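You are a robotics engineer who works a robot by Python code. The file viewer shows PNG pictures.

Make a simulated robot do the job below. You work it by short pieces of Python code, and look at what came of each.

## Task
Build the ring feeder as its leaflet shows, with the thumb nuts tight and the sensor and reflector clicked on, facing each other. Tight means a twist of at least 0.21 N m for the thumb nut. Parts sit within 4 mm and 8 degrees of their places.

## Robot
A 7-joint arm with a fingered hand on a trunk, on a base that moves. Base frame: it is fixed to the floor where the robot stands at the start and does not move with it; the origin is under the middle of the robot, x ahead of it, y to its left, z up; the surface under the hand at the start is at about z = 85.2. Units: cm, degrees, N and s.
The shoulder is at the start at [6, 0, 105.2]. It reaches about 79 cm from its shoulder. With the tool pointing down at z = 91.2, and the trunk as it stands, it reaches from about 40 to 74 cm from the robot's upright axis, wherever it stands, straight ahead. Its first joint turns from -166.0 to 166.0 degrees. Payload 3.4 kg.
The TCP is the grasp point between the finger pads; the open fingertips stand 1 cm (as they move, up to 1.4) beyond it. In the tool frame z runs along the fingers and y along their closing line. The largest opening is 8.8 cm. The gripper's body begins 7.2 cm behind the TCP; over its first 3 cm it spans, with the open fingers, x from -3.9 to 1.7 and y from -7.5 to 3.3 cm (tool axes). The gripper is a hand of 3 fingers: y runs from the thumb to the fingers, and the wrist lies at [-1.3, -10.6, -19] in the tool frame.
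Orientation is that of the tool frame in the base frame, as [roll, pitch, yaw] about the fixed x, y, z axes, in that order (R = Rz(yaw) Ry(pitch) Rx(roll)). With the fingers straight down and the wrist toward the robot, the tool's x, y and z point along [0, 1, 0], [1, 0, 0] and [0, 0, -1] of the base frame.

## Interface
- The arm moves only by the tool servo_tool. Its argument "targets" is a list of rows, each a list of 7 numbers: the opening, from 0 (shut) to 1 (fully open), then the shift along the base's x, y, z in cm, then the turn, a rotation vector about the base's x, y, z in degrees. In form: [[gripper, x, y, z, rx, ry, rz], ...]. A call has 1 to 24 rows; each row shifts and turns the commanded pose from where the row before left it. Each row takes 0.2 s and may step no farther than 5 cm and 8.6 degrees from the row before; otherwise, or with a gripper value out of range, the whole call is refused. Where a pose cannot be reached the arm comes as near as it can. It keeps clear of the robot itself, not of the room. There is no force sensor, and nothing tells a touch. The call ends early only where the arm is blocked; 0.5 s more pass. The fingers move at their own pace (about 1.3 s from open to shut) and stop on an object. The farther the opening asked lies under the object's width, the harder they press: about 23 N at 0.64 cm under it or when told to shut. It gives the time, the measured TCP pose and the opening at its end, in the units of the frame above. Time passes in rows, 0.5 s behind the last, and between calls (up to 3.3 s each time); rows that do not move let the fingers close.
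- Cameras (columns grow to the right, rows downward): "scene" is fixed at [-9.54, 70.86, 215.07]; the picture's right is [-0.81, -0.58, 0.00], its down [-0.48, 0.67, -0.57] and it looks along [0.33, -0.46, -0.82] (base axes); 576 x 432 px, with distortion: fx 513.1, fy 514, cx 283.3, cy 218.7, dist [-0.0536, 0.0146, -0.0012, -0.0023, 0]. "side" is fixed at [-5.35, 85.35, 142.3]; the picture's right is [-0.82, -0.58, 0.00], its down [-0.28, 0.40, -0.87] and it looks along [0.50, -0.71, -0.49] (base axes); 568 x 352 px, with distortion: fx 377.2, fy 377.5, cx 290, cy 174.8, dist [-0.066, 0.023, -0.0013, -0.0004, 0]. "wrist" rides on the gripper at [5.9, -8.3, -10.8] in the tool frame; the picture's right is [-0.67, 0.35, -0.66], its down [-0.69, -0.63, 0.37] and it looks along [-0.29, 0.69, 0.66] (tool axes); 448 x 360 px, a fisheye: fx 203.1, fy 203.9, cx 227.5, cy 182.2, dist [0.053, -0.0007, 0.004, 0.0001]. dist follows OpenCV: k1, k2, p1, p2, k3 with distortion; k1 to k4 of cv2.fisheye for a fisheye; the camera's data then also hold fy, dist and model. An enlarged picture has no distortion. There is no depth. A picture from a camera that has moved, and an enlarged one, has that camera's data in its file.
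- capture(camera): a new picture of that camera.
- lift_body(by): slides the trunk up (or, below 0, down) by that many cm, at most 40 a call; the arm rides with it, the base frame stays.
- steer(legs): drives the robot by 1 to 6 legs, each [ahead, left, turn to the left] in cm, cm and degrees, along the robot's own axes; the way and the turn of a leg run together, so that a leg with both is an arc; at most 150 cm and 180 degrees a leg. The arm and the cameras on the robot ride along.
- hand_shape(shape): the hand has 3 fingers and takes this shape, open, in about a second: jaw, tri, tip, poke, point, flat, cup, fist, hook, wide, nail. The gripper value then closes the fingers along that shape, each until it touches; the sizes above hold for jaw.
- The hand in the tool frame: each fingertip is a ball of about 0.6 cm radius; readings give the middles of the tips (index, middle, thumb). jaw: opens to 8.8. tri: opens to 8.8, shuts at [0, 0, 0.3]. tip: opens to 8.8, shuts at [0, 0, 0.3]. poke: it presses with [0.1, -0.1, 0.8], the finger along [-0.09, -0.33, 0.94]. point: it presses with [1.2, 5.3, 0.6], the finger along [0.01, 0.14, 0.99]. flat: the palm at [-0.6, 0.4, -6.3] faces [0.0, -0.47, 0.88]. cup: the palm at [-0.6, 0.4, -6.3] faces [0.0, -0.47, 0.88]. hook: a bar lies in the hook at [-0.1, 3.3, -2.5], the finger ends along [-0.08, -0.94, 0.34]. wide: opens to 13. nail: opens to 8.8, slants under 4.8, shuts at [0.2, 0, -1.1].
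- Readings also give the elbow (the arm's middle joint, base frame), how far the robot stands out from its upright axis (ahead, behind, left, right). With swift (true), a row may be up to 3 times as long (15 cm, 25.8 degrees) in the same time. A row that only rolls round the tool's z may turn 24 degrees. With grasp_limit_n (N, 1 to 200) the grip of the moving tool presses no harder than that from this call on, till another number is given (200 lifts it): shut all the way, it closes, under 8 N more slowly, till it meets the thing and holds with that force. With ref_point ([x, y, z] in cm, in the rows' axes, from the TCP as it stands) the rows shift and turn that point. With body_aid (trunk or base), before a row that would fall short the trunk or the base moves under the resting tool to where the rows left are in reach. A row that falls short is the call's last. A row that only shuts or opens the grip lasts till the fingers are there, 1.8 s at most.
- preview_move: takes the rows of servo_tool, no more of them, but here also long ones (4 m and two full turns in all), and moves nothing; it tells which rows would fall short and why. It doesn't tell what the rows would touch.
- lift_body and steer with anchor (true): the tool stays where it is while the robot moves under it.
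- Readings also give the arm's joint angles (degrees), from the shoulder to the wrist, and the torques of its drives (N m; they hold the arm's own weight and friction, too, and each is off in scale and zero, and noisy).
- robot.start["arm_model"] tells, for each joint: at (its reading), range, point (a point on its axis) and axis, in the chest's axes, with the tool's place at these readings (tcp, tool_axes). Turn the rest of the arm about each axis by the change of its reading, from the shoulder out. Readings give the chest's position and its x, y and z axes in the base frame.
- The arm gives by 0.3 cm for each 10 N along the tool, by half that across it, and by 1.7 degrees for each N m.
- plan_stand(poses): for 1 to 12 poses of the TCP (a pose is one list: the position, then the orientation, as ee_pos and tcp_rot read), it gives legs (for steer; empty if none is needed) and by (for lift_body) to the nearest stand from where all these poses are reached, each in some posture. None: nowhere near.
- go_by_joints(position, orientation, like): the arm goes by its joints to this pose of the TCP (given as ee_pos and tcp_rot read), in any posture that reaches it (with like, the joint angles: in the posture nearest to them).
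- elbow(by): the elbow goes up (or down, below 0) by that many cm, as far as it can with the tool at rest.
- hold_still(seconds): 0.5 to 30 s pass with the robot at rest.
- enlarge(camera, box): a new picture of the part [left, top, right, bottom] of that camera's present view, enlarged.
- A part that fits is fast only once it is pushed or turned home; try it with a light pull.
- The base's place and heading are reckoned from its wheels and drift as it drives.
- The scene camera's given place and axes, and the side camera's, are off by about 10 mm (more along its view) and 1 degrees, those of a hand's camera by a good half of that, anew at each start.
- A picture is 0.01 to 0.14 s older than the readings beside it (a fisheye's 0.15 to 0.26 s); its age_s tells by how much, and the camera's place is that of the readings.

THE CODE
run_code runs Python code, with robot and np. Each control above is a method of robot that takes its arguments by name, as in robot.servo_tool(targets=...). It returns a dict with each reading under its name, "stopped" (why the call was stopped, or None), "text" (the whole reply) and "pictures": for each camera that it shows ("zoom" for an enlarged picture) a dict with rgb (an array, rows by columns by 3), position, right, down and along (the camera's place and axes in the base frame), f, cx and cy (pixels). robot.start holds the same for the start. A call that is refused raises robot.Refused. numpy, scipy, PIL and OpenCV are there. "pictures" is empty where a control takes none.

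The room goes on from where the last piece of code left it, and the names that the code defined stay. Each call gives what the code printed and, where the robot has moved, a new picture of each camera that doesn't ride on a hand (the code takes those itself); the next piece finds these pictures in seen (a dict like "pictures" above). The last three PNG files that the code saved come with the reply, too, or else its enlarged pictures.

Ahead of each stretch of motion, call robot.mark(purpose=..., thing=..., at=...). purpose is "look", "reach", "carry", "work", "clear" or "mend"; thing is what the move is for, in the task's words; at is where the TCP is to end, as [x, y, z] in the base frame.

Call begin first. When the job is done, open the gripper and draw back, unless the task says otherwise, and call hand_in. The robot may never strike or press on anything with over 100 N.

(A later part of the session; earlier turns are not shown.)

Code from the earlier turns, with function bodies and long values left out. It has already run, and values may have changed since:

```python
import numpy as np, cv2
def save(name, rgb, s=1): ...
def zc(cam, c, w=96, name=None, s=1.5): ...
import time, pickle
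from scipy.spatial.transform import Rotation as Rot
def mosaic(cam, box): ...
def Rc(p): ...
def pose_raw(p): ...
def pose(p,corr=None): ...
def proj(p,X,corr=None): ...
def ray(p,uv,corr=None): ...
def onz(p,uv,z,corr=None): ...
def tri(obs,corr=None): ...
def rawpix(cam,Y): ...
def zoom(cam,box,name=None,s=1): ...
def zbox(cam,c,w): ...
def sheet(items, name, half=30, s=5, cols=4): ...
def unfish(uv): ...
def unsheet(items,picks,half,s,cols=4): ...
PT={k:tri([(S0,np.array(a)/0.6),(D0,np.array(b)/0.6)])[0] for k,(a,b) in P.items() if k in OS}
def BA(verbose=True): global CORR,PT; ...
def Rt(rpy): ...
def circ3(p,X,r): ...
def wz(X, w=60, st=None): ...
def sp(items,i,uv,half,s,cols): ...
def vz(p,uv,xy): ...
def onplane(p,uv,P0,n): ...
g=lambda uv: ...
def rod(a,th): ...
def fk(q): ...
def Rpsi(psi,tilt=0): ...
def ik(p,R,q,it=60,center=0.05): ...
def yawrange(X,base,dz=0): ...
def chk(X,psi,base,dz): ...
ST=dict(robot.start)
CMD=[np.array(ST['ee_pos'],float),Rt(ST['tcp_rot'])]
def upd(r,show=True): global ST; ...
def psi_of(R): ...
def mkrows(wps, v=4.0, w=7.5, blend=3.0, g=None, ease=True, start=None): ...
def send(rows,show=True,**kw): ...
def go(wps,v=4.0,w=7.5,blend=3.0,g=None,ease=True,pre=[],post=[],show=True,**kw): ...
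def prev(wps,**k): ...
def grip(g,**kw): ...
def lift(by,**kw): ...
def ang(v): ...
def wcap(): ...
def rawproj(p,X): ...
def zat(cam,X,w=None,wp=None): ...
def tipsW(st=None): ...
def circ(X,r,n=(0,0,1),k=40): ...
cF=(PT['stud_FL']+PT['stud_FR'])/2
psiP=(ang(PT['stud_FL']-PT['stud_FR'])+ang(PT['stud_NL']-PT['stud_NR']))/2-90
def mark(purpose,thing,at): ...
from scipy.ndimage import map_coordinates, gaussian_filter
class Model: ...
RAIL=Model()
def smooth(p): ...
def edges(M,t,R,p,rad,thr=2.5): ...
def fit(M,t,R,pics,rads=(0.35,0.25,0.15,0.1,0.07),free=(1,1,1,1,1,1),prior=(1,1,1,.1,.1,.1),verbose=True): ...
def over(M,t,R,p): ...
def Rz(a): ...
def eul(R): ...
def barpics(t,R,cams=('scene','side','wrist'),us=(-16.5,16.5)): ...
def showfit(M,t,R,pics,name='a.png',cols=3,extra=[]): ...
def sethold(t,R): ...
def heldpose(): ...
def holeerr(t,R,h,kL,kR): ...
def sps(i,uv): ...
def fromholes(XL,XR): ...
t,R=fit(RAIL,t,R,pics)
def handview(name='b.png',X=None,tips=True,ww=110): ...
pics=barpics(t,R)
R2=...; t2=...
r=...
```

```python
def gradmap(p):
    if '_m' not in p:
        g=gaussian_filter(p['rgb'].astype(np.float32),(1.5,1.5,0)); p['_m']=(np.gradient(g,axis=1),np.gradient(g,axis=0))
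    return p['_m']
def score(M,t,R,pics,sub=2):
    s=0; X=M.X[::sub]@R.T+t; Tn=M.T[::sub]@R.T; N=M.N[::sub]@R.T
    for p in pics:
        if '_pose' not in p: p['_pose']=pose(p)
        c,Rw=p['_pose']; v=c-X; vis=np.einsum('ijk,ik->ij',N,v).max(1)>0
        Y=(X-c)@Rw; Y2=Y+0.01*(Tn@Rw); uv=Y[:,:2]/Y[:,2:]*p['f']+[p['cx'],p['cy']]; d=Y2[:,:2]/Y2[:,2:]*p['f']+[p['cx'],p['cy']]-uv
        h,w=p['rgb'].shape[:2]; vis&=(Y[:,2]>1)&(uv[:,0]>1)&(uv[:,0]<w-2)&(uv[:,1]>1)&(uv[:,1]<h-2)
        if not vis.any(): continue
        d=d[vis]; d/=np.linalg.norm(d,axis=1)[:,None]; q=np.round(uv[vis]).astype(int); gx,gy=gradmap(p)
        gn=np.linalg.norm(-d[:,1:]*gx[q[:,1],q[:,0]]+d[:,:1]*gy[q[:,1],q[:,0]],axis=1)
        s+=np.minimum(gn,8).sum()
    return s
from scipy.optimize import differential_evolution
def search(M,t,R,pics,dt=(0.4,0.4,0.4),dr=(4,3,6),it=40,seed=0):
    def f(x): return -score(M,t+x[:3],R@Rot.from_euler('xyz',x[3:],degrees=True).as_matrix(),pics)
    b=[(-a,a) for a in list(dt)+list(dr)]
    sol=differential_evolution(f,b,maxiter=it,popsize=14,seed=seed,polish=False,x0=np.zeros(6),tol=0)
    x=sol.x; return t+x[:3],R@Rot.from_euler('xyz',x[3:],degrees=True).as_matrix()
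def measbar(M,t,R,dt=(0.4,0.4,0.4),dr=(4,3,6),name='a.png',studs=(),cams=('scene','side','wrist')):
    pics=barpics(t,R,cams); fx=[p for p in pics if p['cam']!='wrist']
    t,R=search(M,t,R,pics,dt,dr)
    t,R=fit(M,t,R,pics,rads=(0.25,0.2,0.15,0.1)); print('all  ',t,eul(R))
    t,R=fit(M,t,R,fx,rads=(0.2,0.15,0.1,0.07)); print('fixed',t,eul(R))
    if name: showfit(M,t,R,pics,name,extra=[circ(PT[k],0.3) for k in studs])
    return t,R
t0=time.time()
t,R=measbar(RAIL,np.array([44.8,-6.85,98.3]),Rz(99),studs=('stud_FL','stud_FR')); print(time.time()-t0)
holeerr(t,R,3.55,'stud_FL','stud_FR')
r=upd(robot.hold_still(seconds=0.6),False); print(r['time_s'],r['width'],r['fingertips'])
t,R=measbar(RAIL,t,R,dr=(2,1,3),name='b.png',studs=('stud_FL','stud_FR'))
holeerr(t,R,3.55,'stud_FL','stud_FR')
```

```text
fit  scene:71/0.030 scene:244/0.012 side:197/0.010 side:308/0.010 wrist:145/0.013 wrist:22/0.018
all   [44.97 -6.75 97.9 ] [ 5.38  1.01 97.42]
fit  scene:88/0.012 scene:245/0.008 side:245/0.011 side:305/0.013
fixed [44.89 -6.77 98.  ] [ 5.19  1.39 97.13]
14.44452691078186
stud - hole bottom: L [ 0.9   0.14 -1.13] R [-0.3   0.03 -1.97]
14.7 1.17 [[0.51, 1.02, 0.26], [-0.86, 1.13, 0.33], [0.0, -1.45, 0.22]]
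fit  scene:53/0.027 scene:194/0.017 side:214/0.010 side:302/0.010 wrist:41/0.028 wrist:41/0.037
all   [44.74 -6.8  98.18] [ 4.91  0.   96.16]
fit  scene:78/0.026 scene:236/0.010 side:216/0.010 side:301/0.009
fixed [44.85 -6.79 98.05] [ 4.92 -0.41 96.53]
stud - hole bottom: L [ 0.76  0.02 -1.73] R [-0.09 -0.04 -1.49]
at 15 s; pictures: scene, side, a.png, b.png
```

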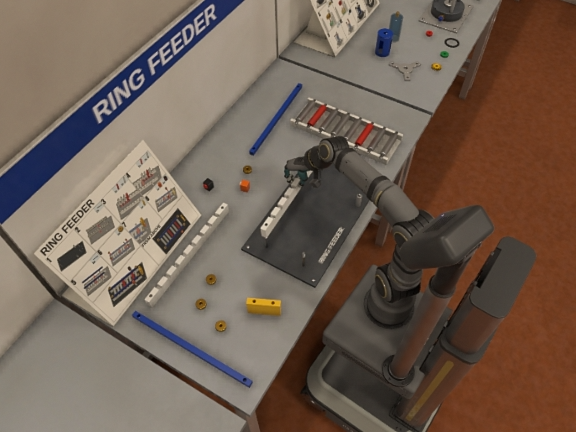

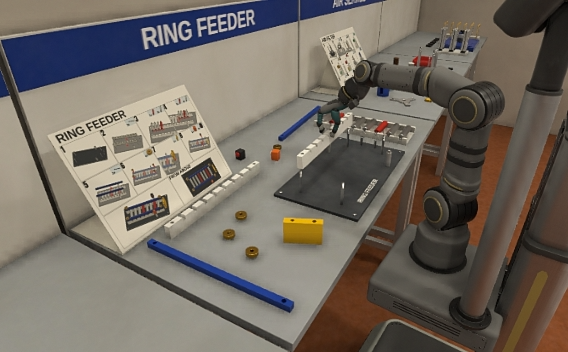

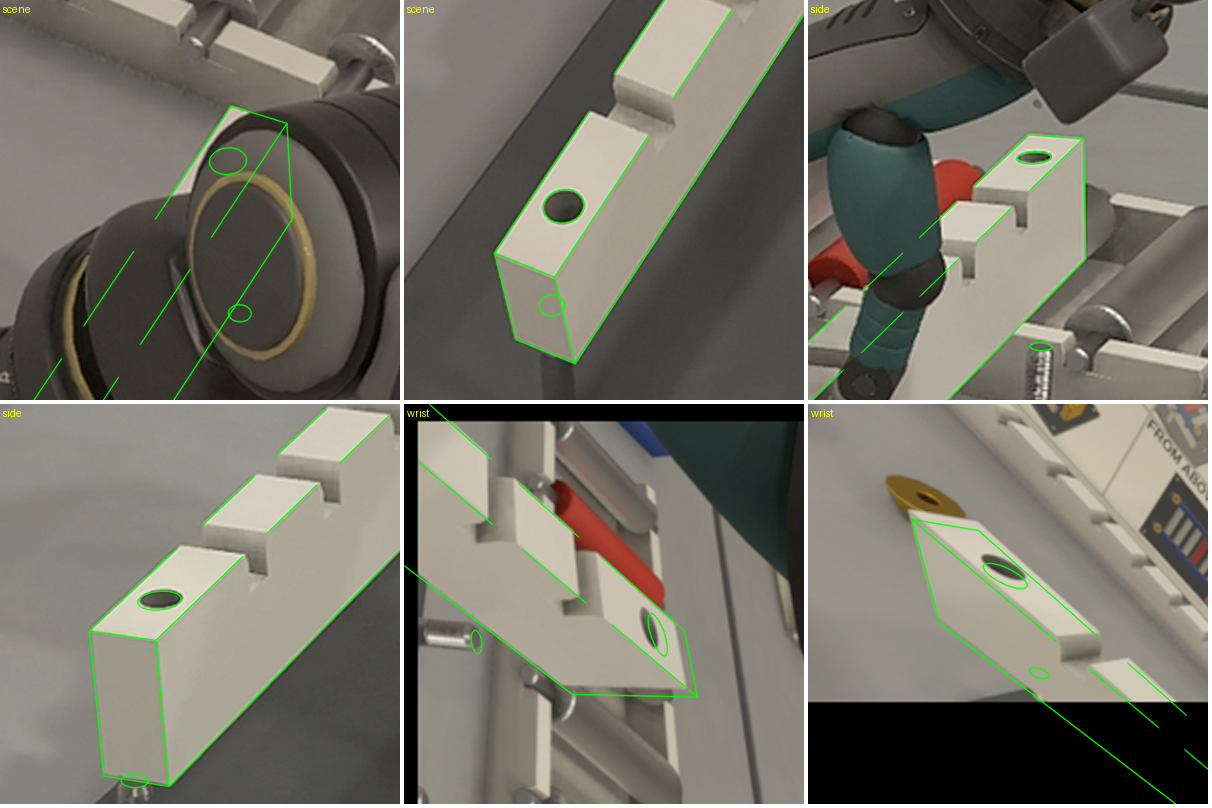

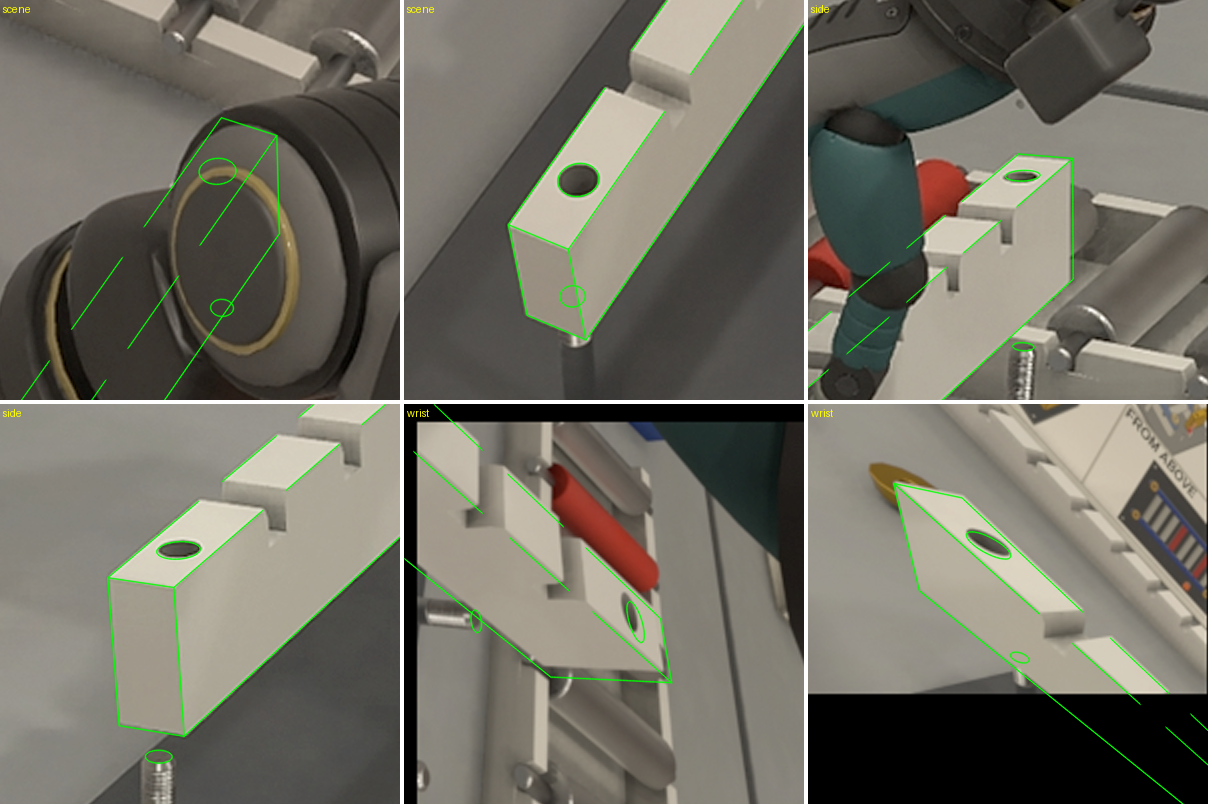

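```python
def retarget(t,R,t2,R2):
    # commanded hand pose that takes the part from (t,R) to (t2,R2)
    D=R2@R.T; return t2+D@(CMD[0]-t),D@CMD[1]
def Rb(yaw,roll=0,pitch=0): return Rot.from_euler('xyz',[roll,pitch,yaw],degrees=True).as_matrix()
tm=np.array([44.87,-6.78,98.03]); Rm=Rb(96.8,5.05,0.4)
tgt=np.array([cF[0],cF[1],92.91+3.55+0.8])
p,Rh=retarget(tm,Rm,tgt,Rb(psiP+90,0.3,0.0))
mark('carry','rail',p)
r=go([(p,Rh)],v=0.3,w=1.2)
r=upd(robot.hold_still(seconds=2.0),False); print(r['time_s'],r['width'],r['fingertips'])
t,R=measbar(RAIL,tgt,Rb(psiP+90),dr=(3,2,3),studs=('stud_FL','stud_FR'))
holeerr(t,R,3.55,'stud_FL','stud_FR')
```

```text
t 16.2 pos [45.06, -6.96, 96.68] psi 3.54 err [ 0.11 -0.12  0.15] [0.15 0.15 0.1 ] w 1.05 stop None
   q [38.0, -13.7, 16.4, 112.4, 28.9, 45.3, -38.0] tau [-0.21, -6.6, -0.8, -7.49, 0.59, -0.94, 0.09]
18.2 1.01 [[0.51, 1.02, 0.26], [-0.89, 0.98, 0.39], [0.1, -1.35, 0.2]]
fit  scene:105/0.016 scene:242/0.009 side:291/0.012 side:319/0.014 wrist:133/0.026 wrist:14/0.043
all   [44.95 -6.85 97.24] [ 0.42 -0.93 92.62]
fit  scene:103/0.017 scene:242/0.009 side:290/0.009 side:311/0.013
fixed [44.96 -6.85 97.23] [ 0.48 -0.92 92.64]
stud - hole bottom: L [-0.79 -0.07 -1.05] R [ 0.7   0.05 -0.5 ]
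at 18 s; pictures: scene, side, a.png
```

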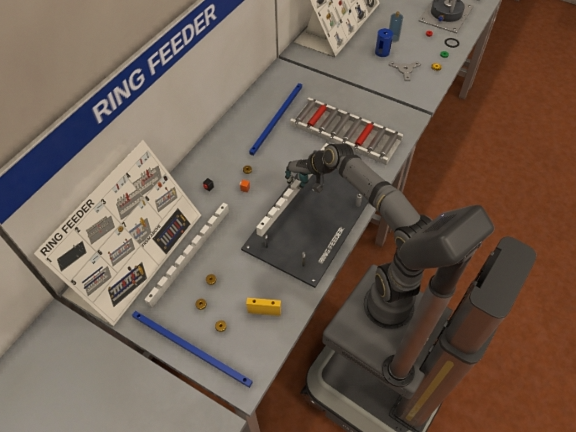

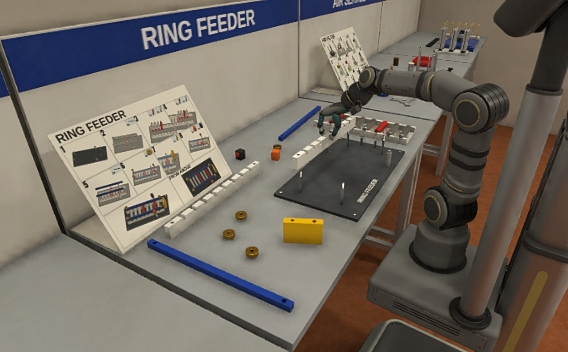

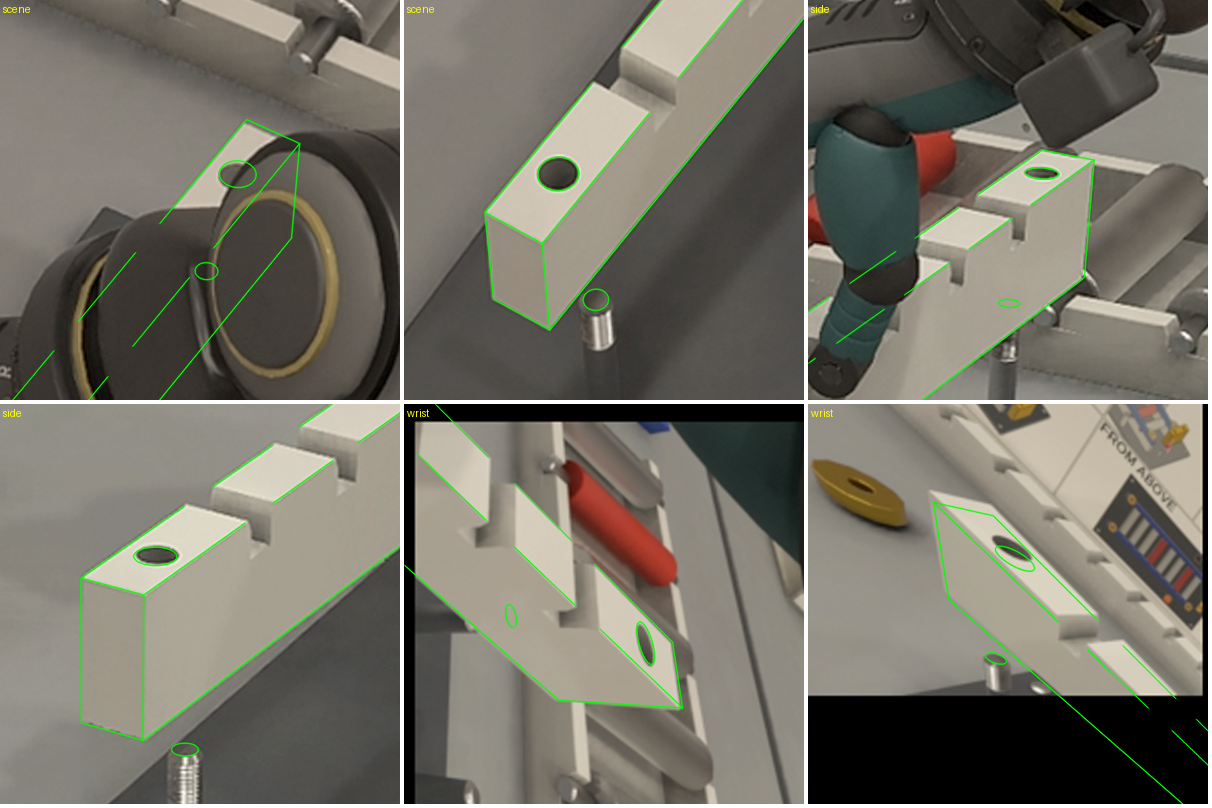

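```python
def quick(M,t,R,dt=(0.25,0.25,0.25),dr=(1.5,2,3.5)):
    pics=[]
    for cam,u in (('scene',16.5),('side',16.5),('side',-16.5)):
        X=t+R@np.array([u,0,-1.0]); p=zat(cam,X); p['X']=X; pics.append(p)
    t,R=search(M,t,R,pics,dt,dr,it=30)
    t,R=fit(M,t,R,pics,rads=(0.2,0.15,0.1,0.07),verbose=False)
    return t,R,pics
for s in (0.5,0.6,0.7,0.5,0.8,0.5):
    r=upd(robot.hold_still(seconds=s),False)
    t2,R2,pics=quick(RAIL,t,Rb(94.5,0.4,0))
    print(r['time_s'],r['width'],r['fingertips'],t2,eul(R2),[p['age_s'] for p in pics[:2]])
```

```text
18.7 1.01 [[0.51, 1.02, 0.26], [-0.89, 0.98, 0.39], [0.1, -1.35, 0.2]] [44.94 -6.83 97.24] [ 0.44 -1.24 92.69] [0.089, 0.098]
19.3 1.01 [[0.51, 1.02, 0.26], [-0.89, 0.98, 0.39], [0.1, -1.35, 0.2]] [44.94 -6.8  97.23] [ 0.52 -0.13 92.71] [0.089, 0.098]
20.0 1.01 [[0.51, 1.02, 0.26], [-0.89, 0.98, 0.39], [0.1, -1.35, 0.2]] [44.94 -6.8  97.24] [ 0.51 -0.65 92.69] [0.089, 0.098]
20.5 1.01 [[0.51, 1.02, 0.26], [-0.89, 0.98, 0.39], [0.1, -1.35, 0.2]] [44.94 -6.83 97.24] [ 0.46 -1.24 92.72] [0.099, 0.108]
21.3 1.05 [[0.51, 1.02, 0.26], [-0.89, 1.02, 0.34], [0.1, -1.35, 0.2]] [44.92 -6.8  97.25] [-0.25 -0.03 91.88] [0.099, 0.109]
21.8 1.08 [[0.51, 1.02, 0.26], [-0.89, 1.02, 0.34], [0.1, -1.35, 0.2]] [44.89 -6.74 97.27] [-0.39  1.06 91.82] [0.109, 0.085]
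at 22 s; pictures: scene, side, 224_zoom.png, 225_zoom.png, 226_zoom.png
```

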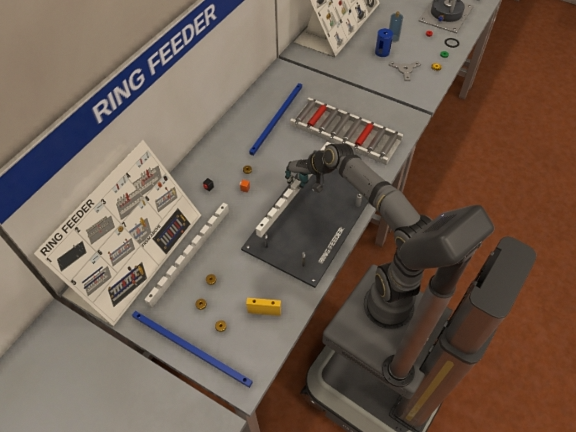

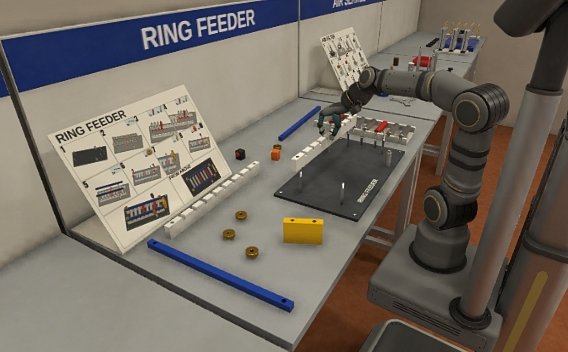

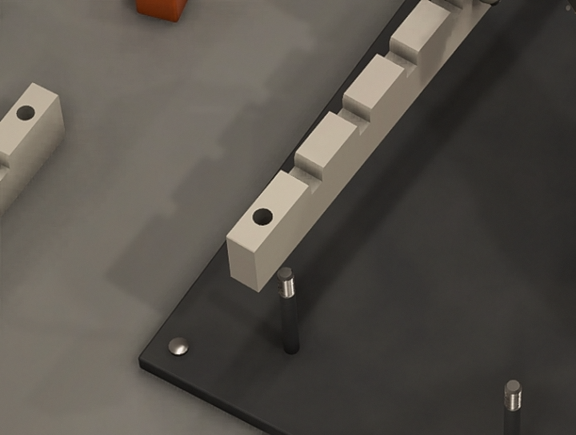

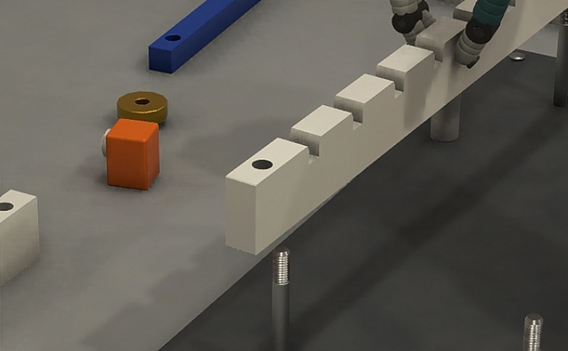

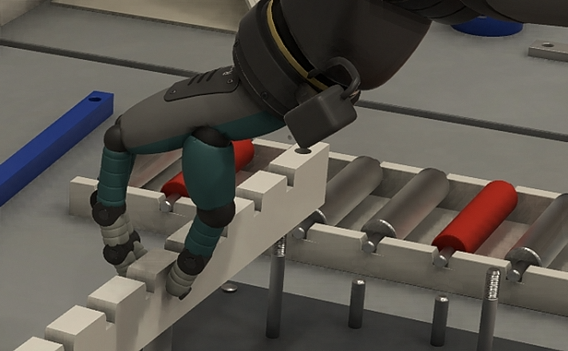

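```python
tm=np.array([44.9,-6.78,97.26]); Rm=Rb(91.85,-0.3,0.3)
tgt=np.array([cF[0],cF[1],92.91+3.55+0.8])
p,Rh=retarget(tm,Rm,tgt,Rb(psiP+90,0.3,1.0))
r=go([(p,Rh)],v=0.3,w=0.9,post=[[0,0,0,0,0,0,0]]*2); print(r['fingertips'])
t,R=measbar(RAIL,tgt,Rb(psiP+90,0.3,1),dr=(2,2,3),studs=('stud_FL','stud_FR'))
holeerr(t,R,3.55,'stud_FL','stud_FR')
```

```text
t 23.2 pos [45.0, -6.88, 96.46] psi 6.7 err [ 0.07 -0.01 -0.07] [ 0.11  0.33 -0.07] w 1.08 stop None
   q [37.3, -12.6, 15.5, 111.3, 29.4, 47.0, -41.5] tau [0.22, -5.97, -0.57, -7.76, 0.55, -0.86, 0.09]
[[0.51, 1.02, 0.26], [-0.89, 1.02, 0.34], [0.1, -1.35, 0.2]]
fit  scene:113/0.017 scene:242/0.007 side:258/0.010 side:296/0.011 wrist:133/0.030 wrist:108/0.017
all   [44.89 -6.86 97.16] [ 0.31  2.64 95.03]
fit  scene:114/0.010 scene:242/0.009 side:260/0.008 side:309/0.010
fixed [44.87 -6.84 97.18] [ 0.29  2.53 95.06]
stud - hole bottom: L [-0.    0.19  0.04] R [ 0.04  0.19 -1.48]
at 23 s; pictures: scene, side, a.png
```

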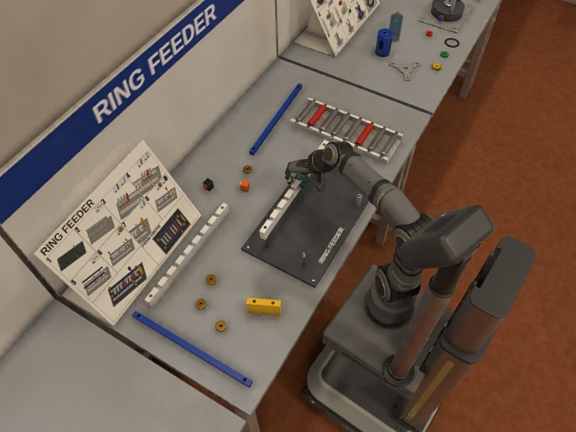

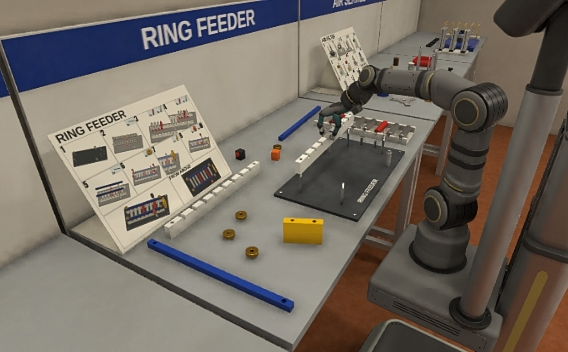

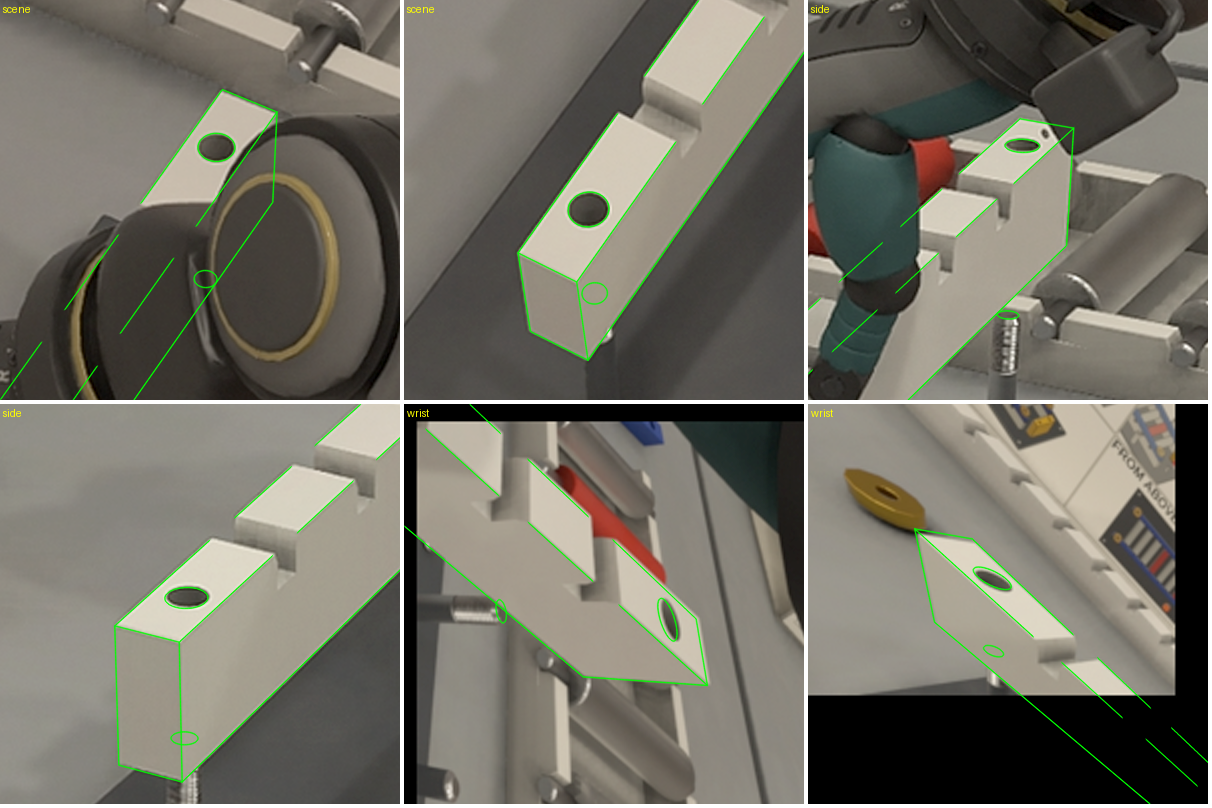

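```python
p0=CMD[0].copy(); Rh=CMD[1].copy(); ax=Rz(psiP+90)[:,1]
def rotax(a,deg): return Rot.from_rotvec(np.array(a)/np.linalg.norm(a)*np.radians(deg)).as_matrix()
r=go([(p0+[0.0,0.15,-0.1],Rh,None,0.2),(p0+[0.01,0.13,-0.7],Rh,None,0.3),(p0+[0.01,0.08,-1.6],rotax(ax,-1.0)@Rh,None,0.35)],blend=0.05,ease=False,post=[[0]*7]); print(r['fingertips'])
t,R=measbar(RAIL,t-[0,-0.05,1.5],Rb(psiP+90,0.3,1),dr=(2,3,2),studs=('stud_FL','stud_FR'),cams=('scene','side'))
holeerr(t,R,3.55,'stud_FL','stud_FR')
```

```text
t 24.9 pos [45.0, -6.81, 95.02] psi 6.55 err [ 0.06 -0.02  0.09] [-0.17  0.13 -0.17] w 1.01 stop None
   q [36.6, -12.4, 14.8, 114.1, 31.4, 44.4, -43.6] tau [-0.29, -6.08, -0.29, -7.18, 0.71, -0.72, 0.11]
[[0.51, 1.02, 0.26], [-0.9, 1.02, 0.36], [0.1, -1.35, 0.2]]
fit  scene:113/0.015 scene:241/0.009 side:262/0.010 side:312/0.009
all   [44.92 -6.81 95.63] [ 0.51 -0.14 95.37]
fit  scene:115/0.015 scene:240/0.008 side:263/0.010 side:312/0.009
fixed [44.92 -6.81 95.63] [ 0.51 -0.14 95.37]
stud - hole bottom: L [ 0.07 -0.01  0.79] R [-0.08 -0.    0.87]
at 25 s; pictures: scene, side, a.png
```

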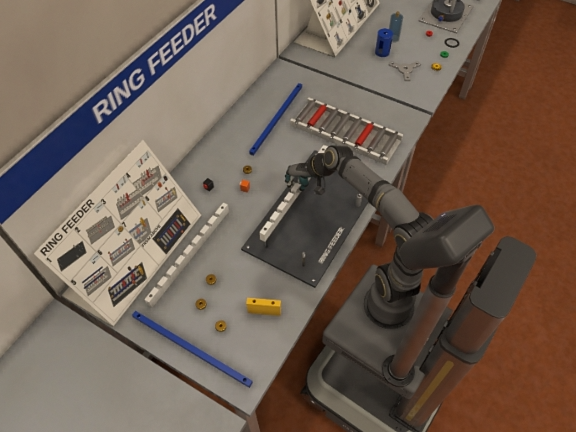

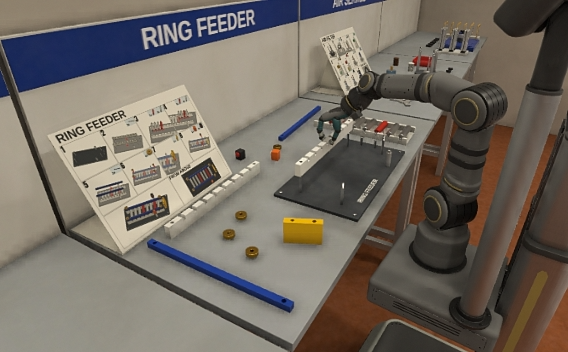

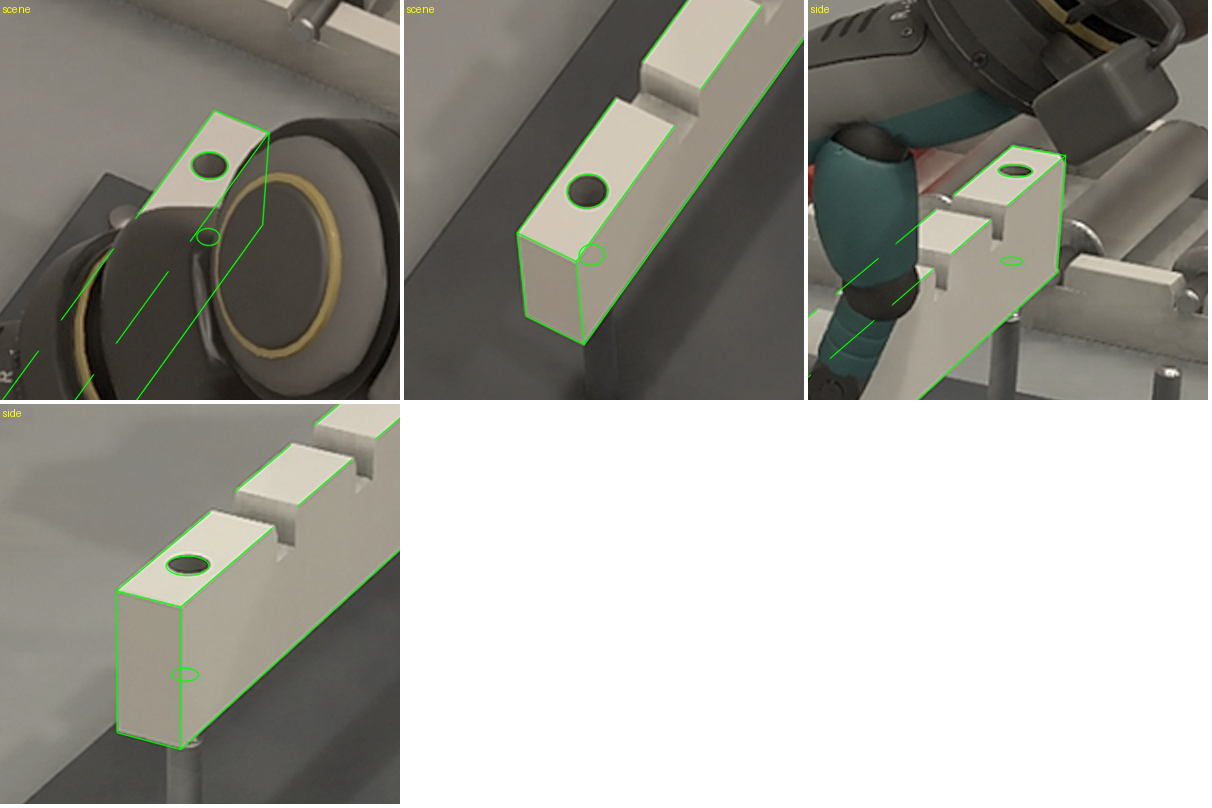

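```python
p0=CMD[0].copy(); mark('carry','rail',p0-[0,0,6.1])
r=go([(p0+[-0.02,0,-6.1],CMD[1])],v=1.2); print(r['fingertips'])
t,R=measbar(RAIL,np.array([cF[0],cF[1],89.6]),Rb(psiP+90,0.3,0),dr=(2,2,1),studs=('stud_FL','stud_FR'),cams=('scene','side'))
holeerr(t,R,3.55,'stud_FL','stud_FR')
```

```text
t 26.8 pos [45.07, -6.95, 88.88] psi 6.55 err [ 0.15 -0.16  0.05] [-0.13 -0.17 -0.17] w 0.01 stop None
   q [34.1, -9.3, 13.2, 122.8, 37.5, 34.1, -52.2] tau [0.27, -4.96, -0.05, -4.98, 0.21, -0.3, 0.08]
[[0.5, 0.49, 0.44], [-0.93, 0.51, 0.35], [0.0, -0.63, 0.18]]
fit  scene:68/0.025 scene:98/0.015 side:128/0.018 side:150/0.013
all   [45.   -6.16 89.5 ] [-3.03 -0.81 95.72]
fit  scene:67/0.018 scene:104/0.014 side:133/0.016 side:153/0.013
fixed [45.06 -6.2  89.51] [-1.88 -0.66 95.61]
stud - hole bottom: L [-0.13 -0.66  6.75] R [-0.43 -0.66  7.14]
at 27 s; pictures: scene, side, a.png
```

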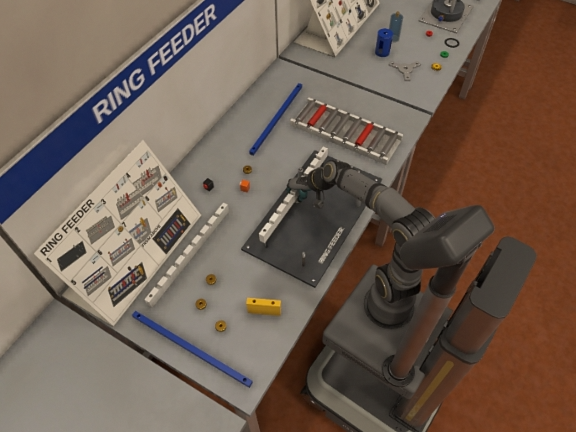

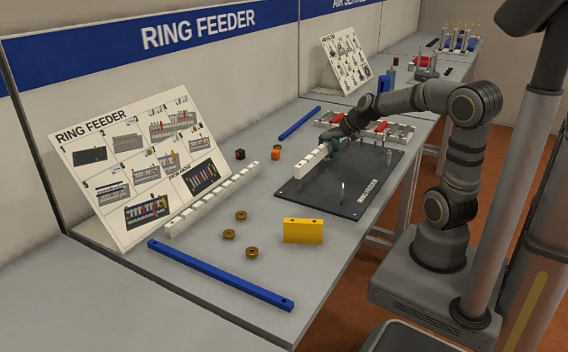

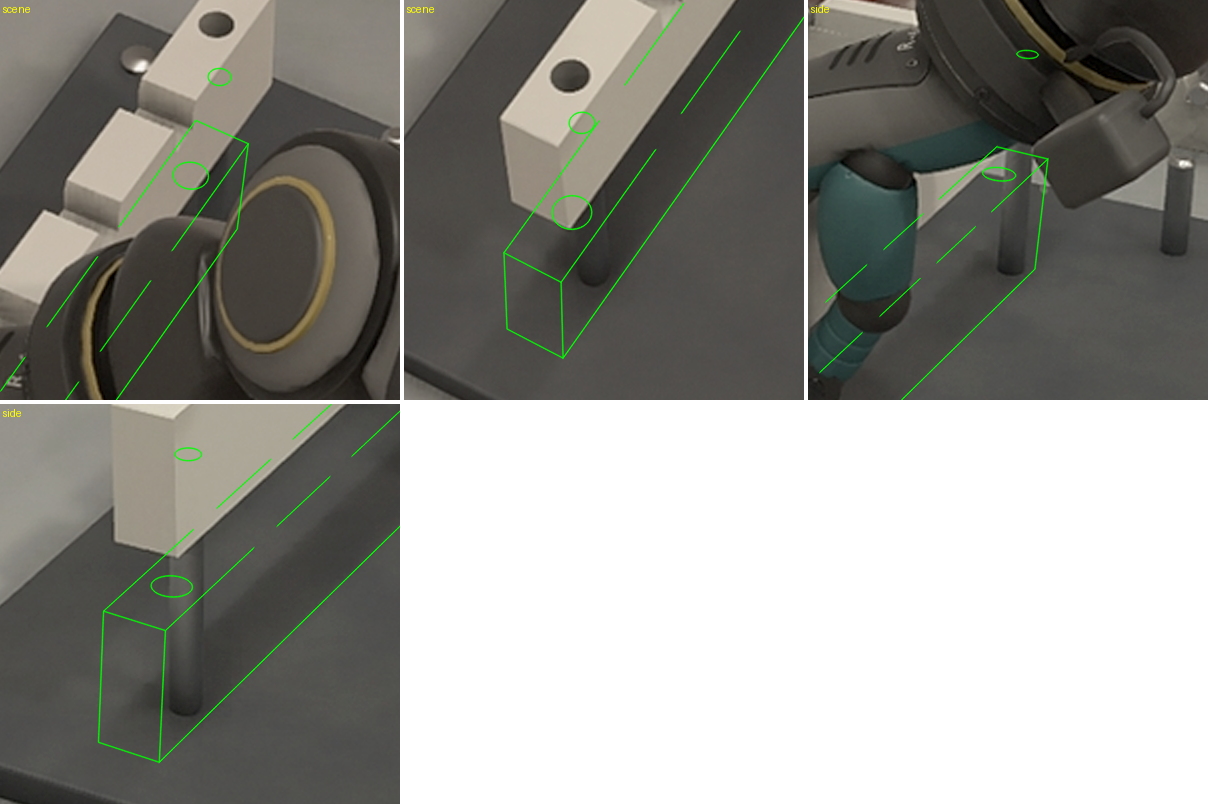

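```python
t,R=measbar(RAIL,np.array([cF[0],cF[1],94.6]),Rb(psiP+90,0.3,0),dt=(0.3,0.3,1.2),dr=(6,4,1),studs=('stud_FL','stud_FR'),cams=('scene','side'))
holeerr(t,R,3.55,'stud_FL','stud_FR')
handview('b.png',X=np.array(ST['ee_pos'])+[0,0,2],ww=170)
```

```text
fit  scene:168/0.008 scene:242/0.006 side:161/0.015 side:291/0.009
all   [45.08 -6.76 94.82] [ 1.95 -0.04 95.15]
fit  scene:168/0.008 scene:242/0.006 side:166/0.014 side:291/0.008
fixed [45.08 -6.76 94.82] [ 1.95 -0.05 95.15]
stud - hole bottom: L [-0.07 -0.05  1.62] R [-0.09 -0.03  1.64]
at 27 s; pictures: a.png, b.png
```

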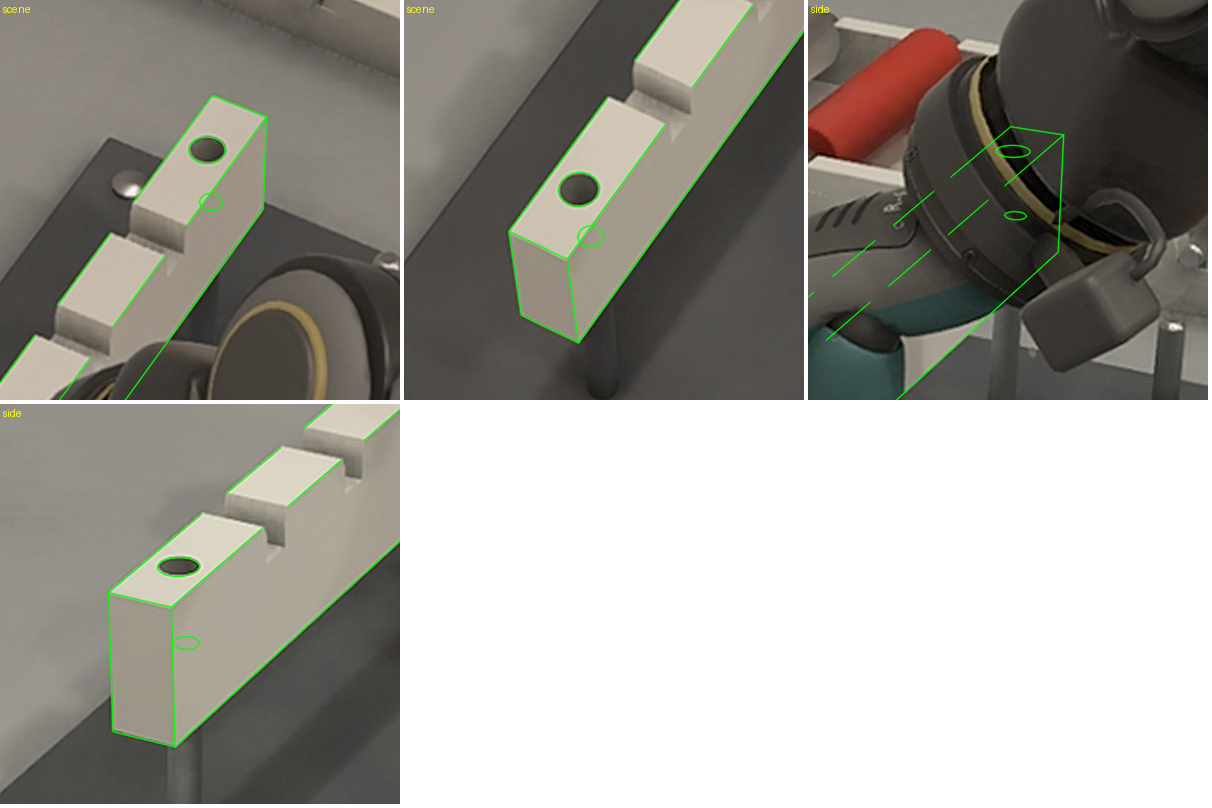

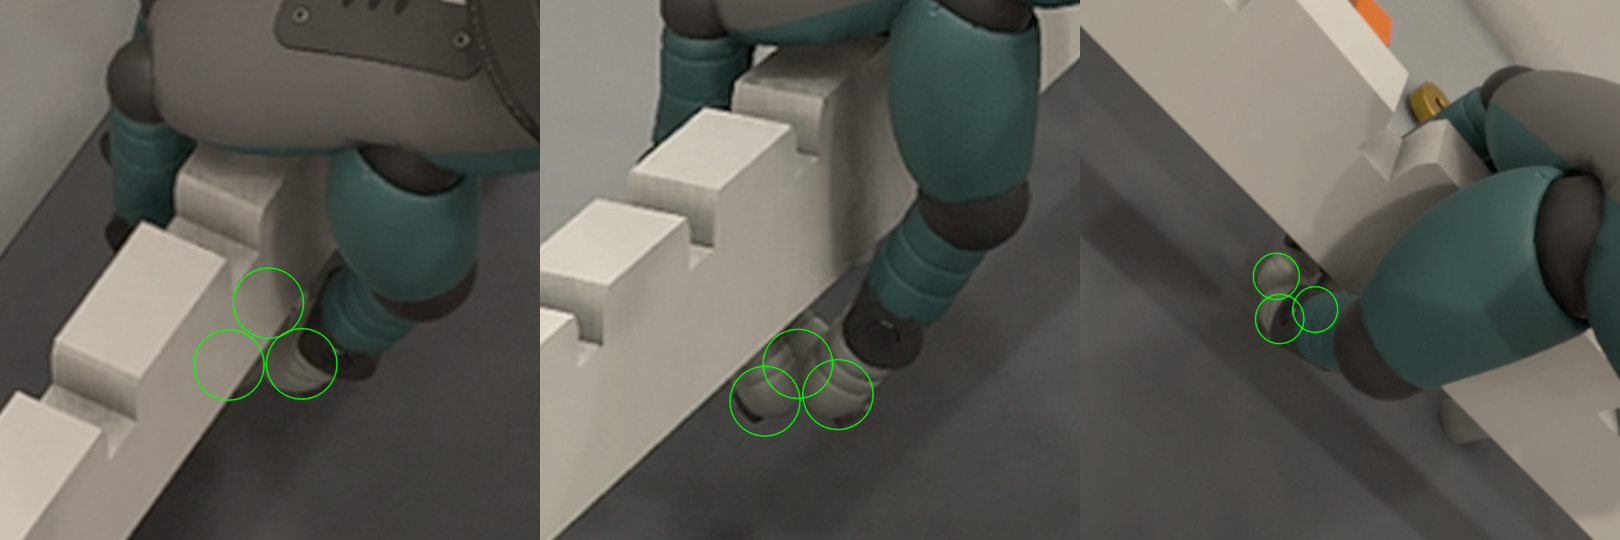

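```python
mark('mend','rail',(cF[0],cF[1],93.5))
p0=CMD[0].copy()
r=go([((cF[0],cF[1],93.5),Rpsi(psiP))],v=1.5,w=2,g=0.42,pre=[[0.42,0,0,0,0,0,0]]); print(r['fingertips'])
t,R=measbar(RAIL,t,R,dt=(0.2,0.2,0.4),dr=(3,1,0.5),studs=('stud_FL','stud_FR'),cams=('scene','side'))
holeerr(t,R,3.55,'stud_FL','stud_FR')
it=[]
for k in ('stud_NL','stud_NR'):
    p=zat('side',PT[k]-[0,0,1.6]); it.append((k,p,proj(p,PT[k]-[0,0,1.5]),[proj(p,circ(PT[k]-[0,0,z],0.4)) for z in (1.63,)]))
sheet(it,'b.png',half=45,s=7,cols=2)
```

```text
t 29.4 pos [44.92, -6.95, 93.44] psi 5.0 err [ 0.04 -0.14 -0.06] [-0.19 -0.12 -0.13] w 3.65 stop None
   q [36.1, -10.1, 16.5, 113.2, 24.6, 44.3, -36.8] tau [0.32, -4.31, -0.07, -5.47, 0.1, -0.31, 0.09]
[[0.53, 2.35, 0.3], [-0.92, 2.46, 0.35], [0.02, -2.55, 0.36]]
fit  scene:77/0.015 scene:242/0.009 side:246/0.010 side:304/0.009
all   [44.75 -6.82 94.81] [-2.46  0.01 95.16]
fit  scene:77/0.016 scene:242/0.008 side:246/0.010 side:305/0.009
fixed [44.75 -6.82 94.81] [-2.46  0.01 95.16]
stud - hole bottom: L [-0.   -0.01  1.65] R [-0.03  0.02  1.64]
at 29 s; pictures: scene, side, a.png, b.png
```

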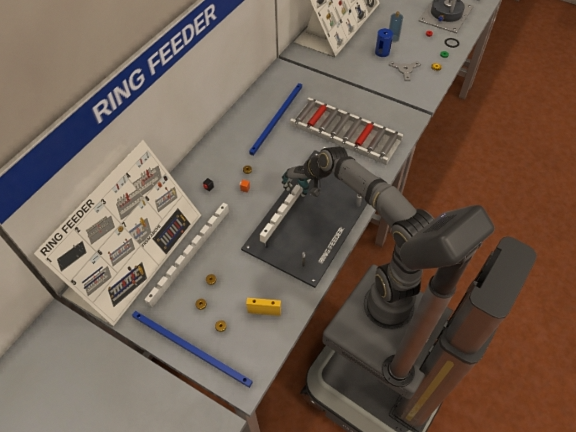

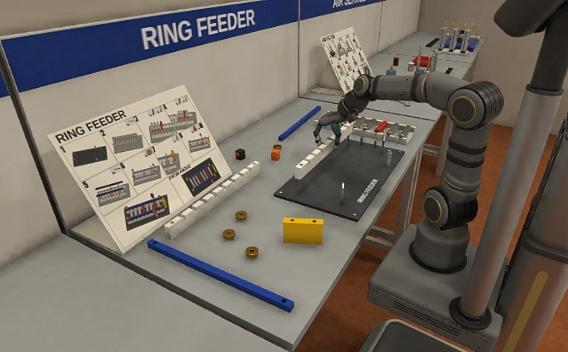

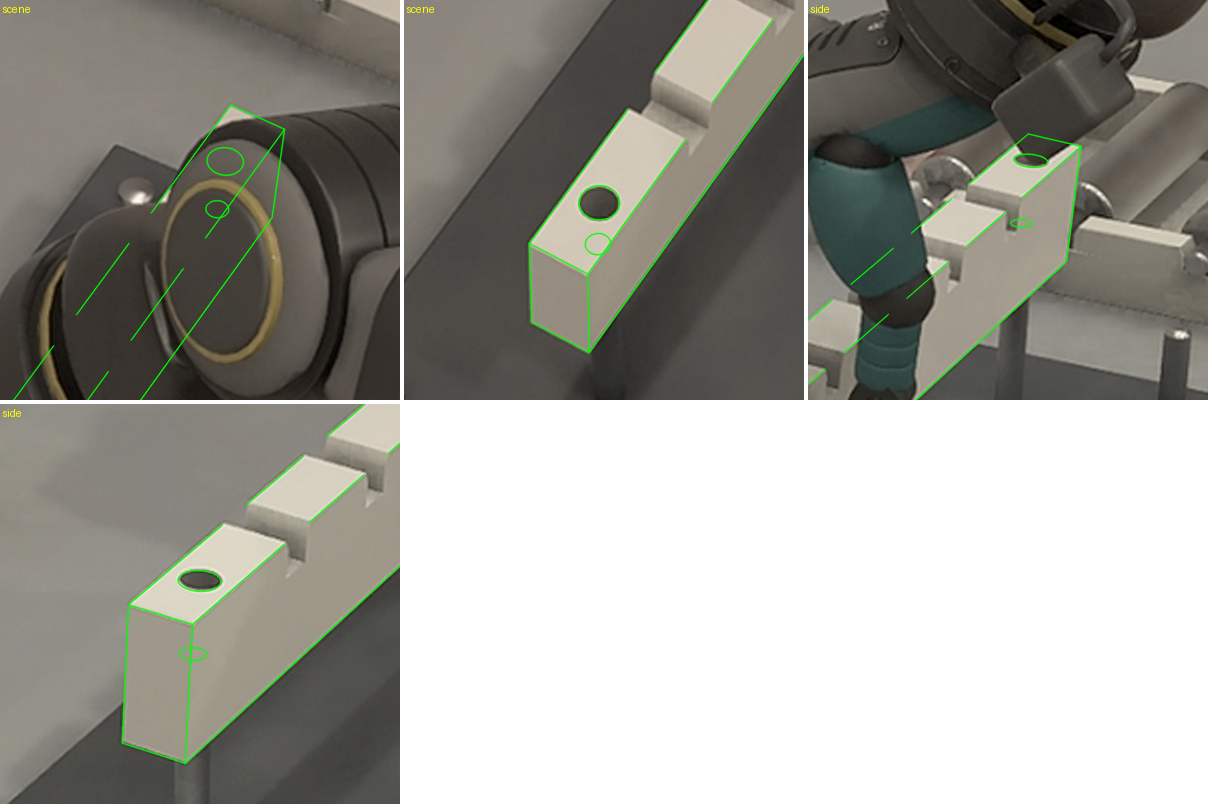

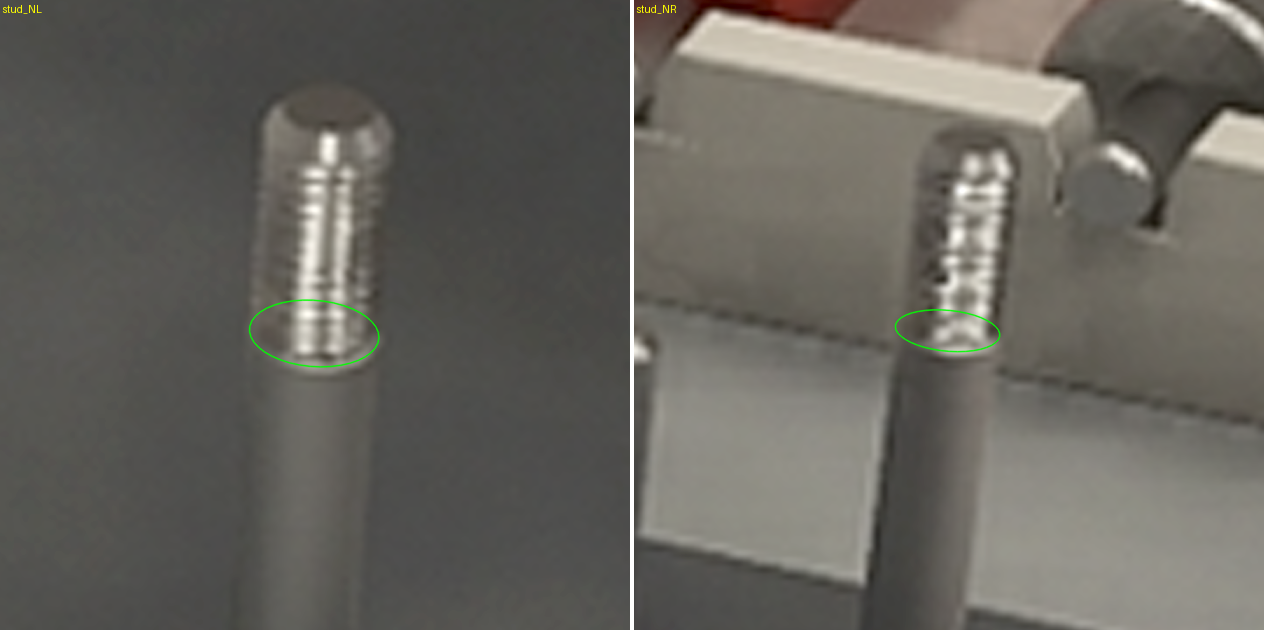

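```python
r=go([((cF[0],cF[1],92.7),Rpsi(psiP))],v=0.8)
r=grip(0.0,grasp_limit_n=9); print(r['fingertips'])
r=go([(CMD[0]+[0,0,0.35],CMD[1])],v=0.2,post=[[0]*7]); print(r['fingertips'])
t,R=measbar(RAIL,t+[0.1,0,0.3],Rb(psiP+90),dt=(0.25,0.25,0.4),dr=(3,1,0.5),studs=('stud_FL','stud_FR'),cams=('scene','side'))
holeerr(t,R,3.55,'stud_FL','stud_FR')
```

```text
t 30.1 pos [45.1, -6.86, 92.52] psi 5.0 err [ 0.22 -0.05 -0.18] [-0.19 -0.12 -0.13] w 3.65 stop None
   q [35.8, -9.7, 16.4, 114.5, 25.0, 42.7, -37.5] tau [0.01, -5.21, -0.45, -4.98, 0.24, -0.38, 0.02]
t 31.8 pos [45.11, -6.86, 92.53] psi 5.0 err [ 0.23 -0.05 -0.17] [-0.19 -0.12 -0.13] w 1.27 stop None
   q [35.8, -9.7, 16.4, 114.5, 25.0, 42.7, -37.5] tau [0.23, -4.77, -0.4, -5.1, 0.2, -0.4, 0.01]
[[0.5, 1.02, 0.35], [-0.85, 1.02, 0.35], [0.06, -1.56, 0.13]]
t 32.9 pos [45.08, -7.06, 92.95] psi 5.0 err [ 0.2  -0.25 -0.1 ] [-0.19 -0.12 -0.13] w 1.25 stop None
   q [35.8, -9.9, 16.4, 114.1, 24.9, 43.2, -37.2] tau [-0.05, -7.18, -0.35, -7.78, 0.46, -0.7, 0.17]
[[0.5, 1.02, 0.35], [-0.96, 0.94, 0.32], [-0.02, -1.41, 0.24]]
fit  scene:118/0.010 scene:244/0.007 side:197/0.009 side:301/0.010
all   [44.77 -6.69 95.01] [-1.5   3.29 95.05]
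fit  scene:119/0.010 scene:245/0.007 side:198/0.008 side:301/0.010
fixed [44.77 -6.69 95.01] [-1.5   3.29 95.04]
stud - hole bottom: L [-0.02  0.09  2.43] R [0.03 0.06 0.45]
at 33 s; pictures: scene, side, a.png
```

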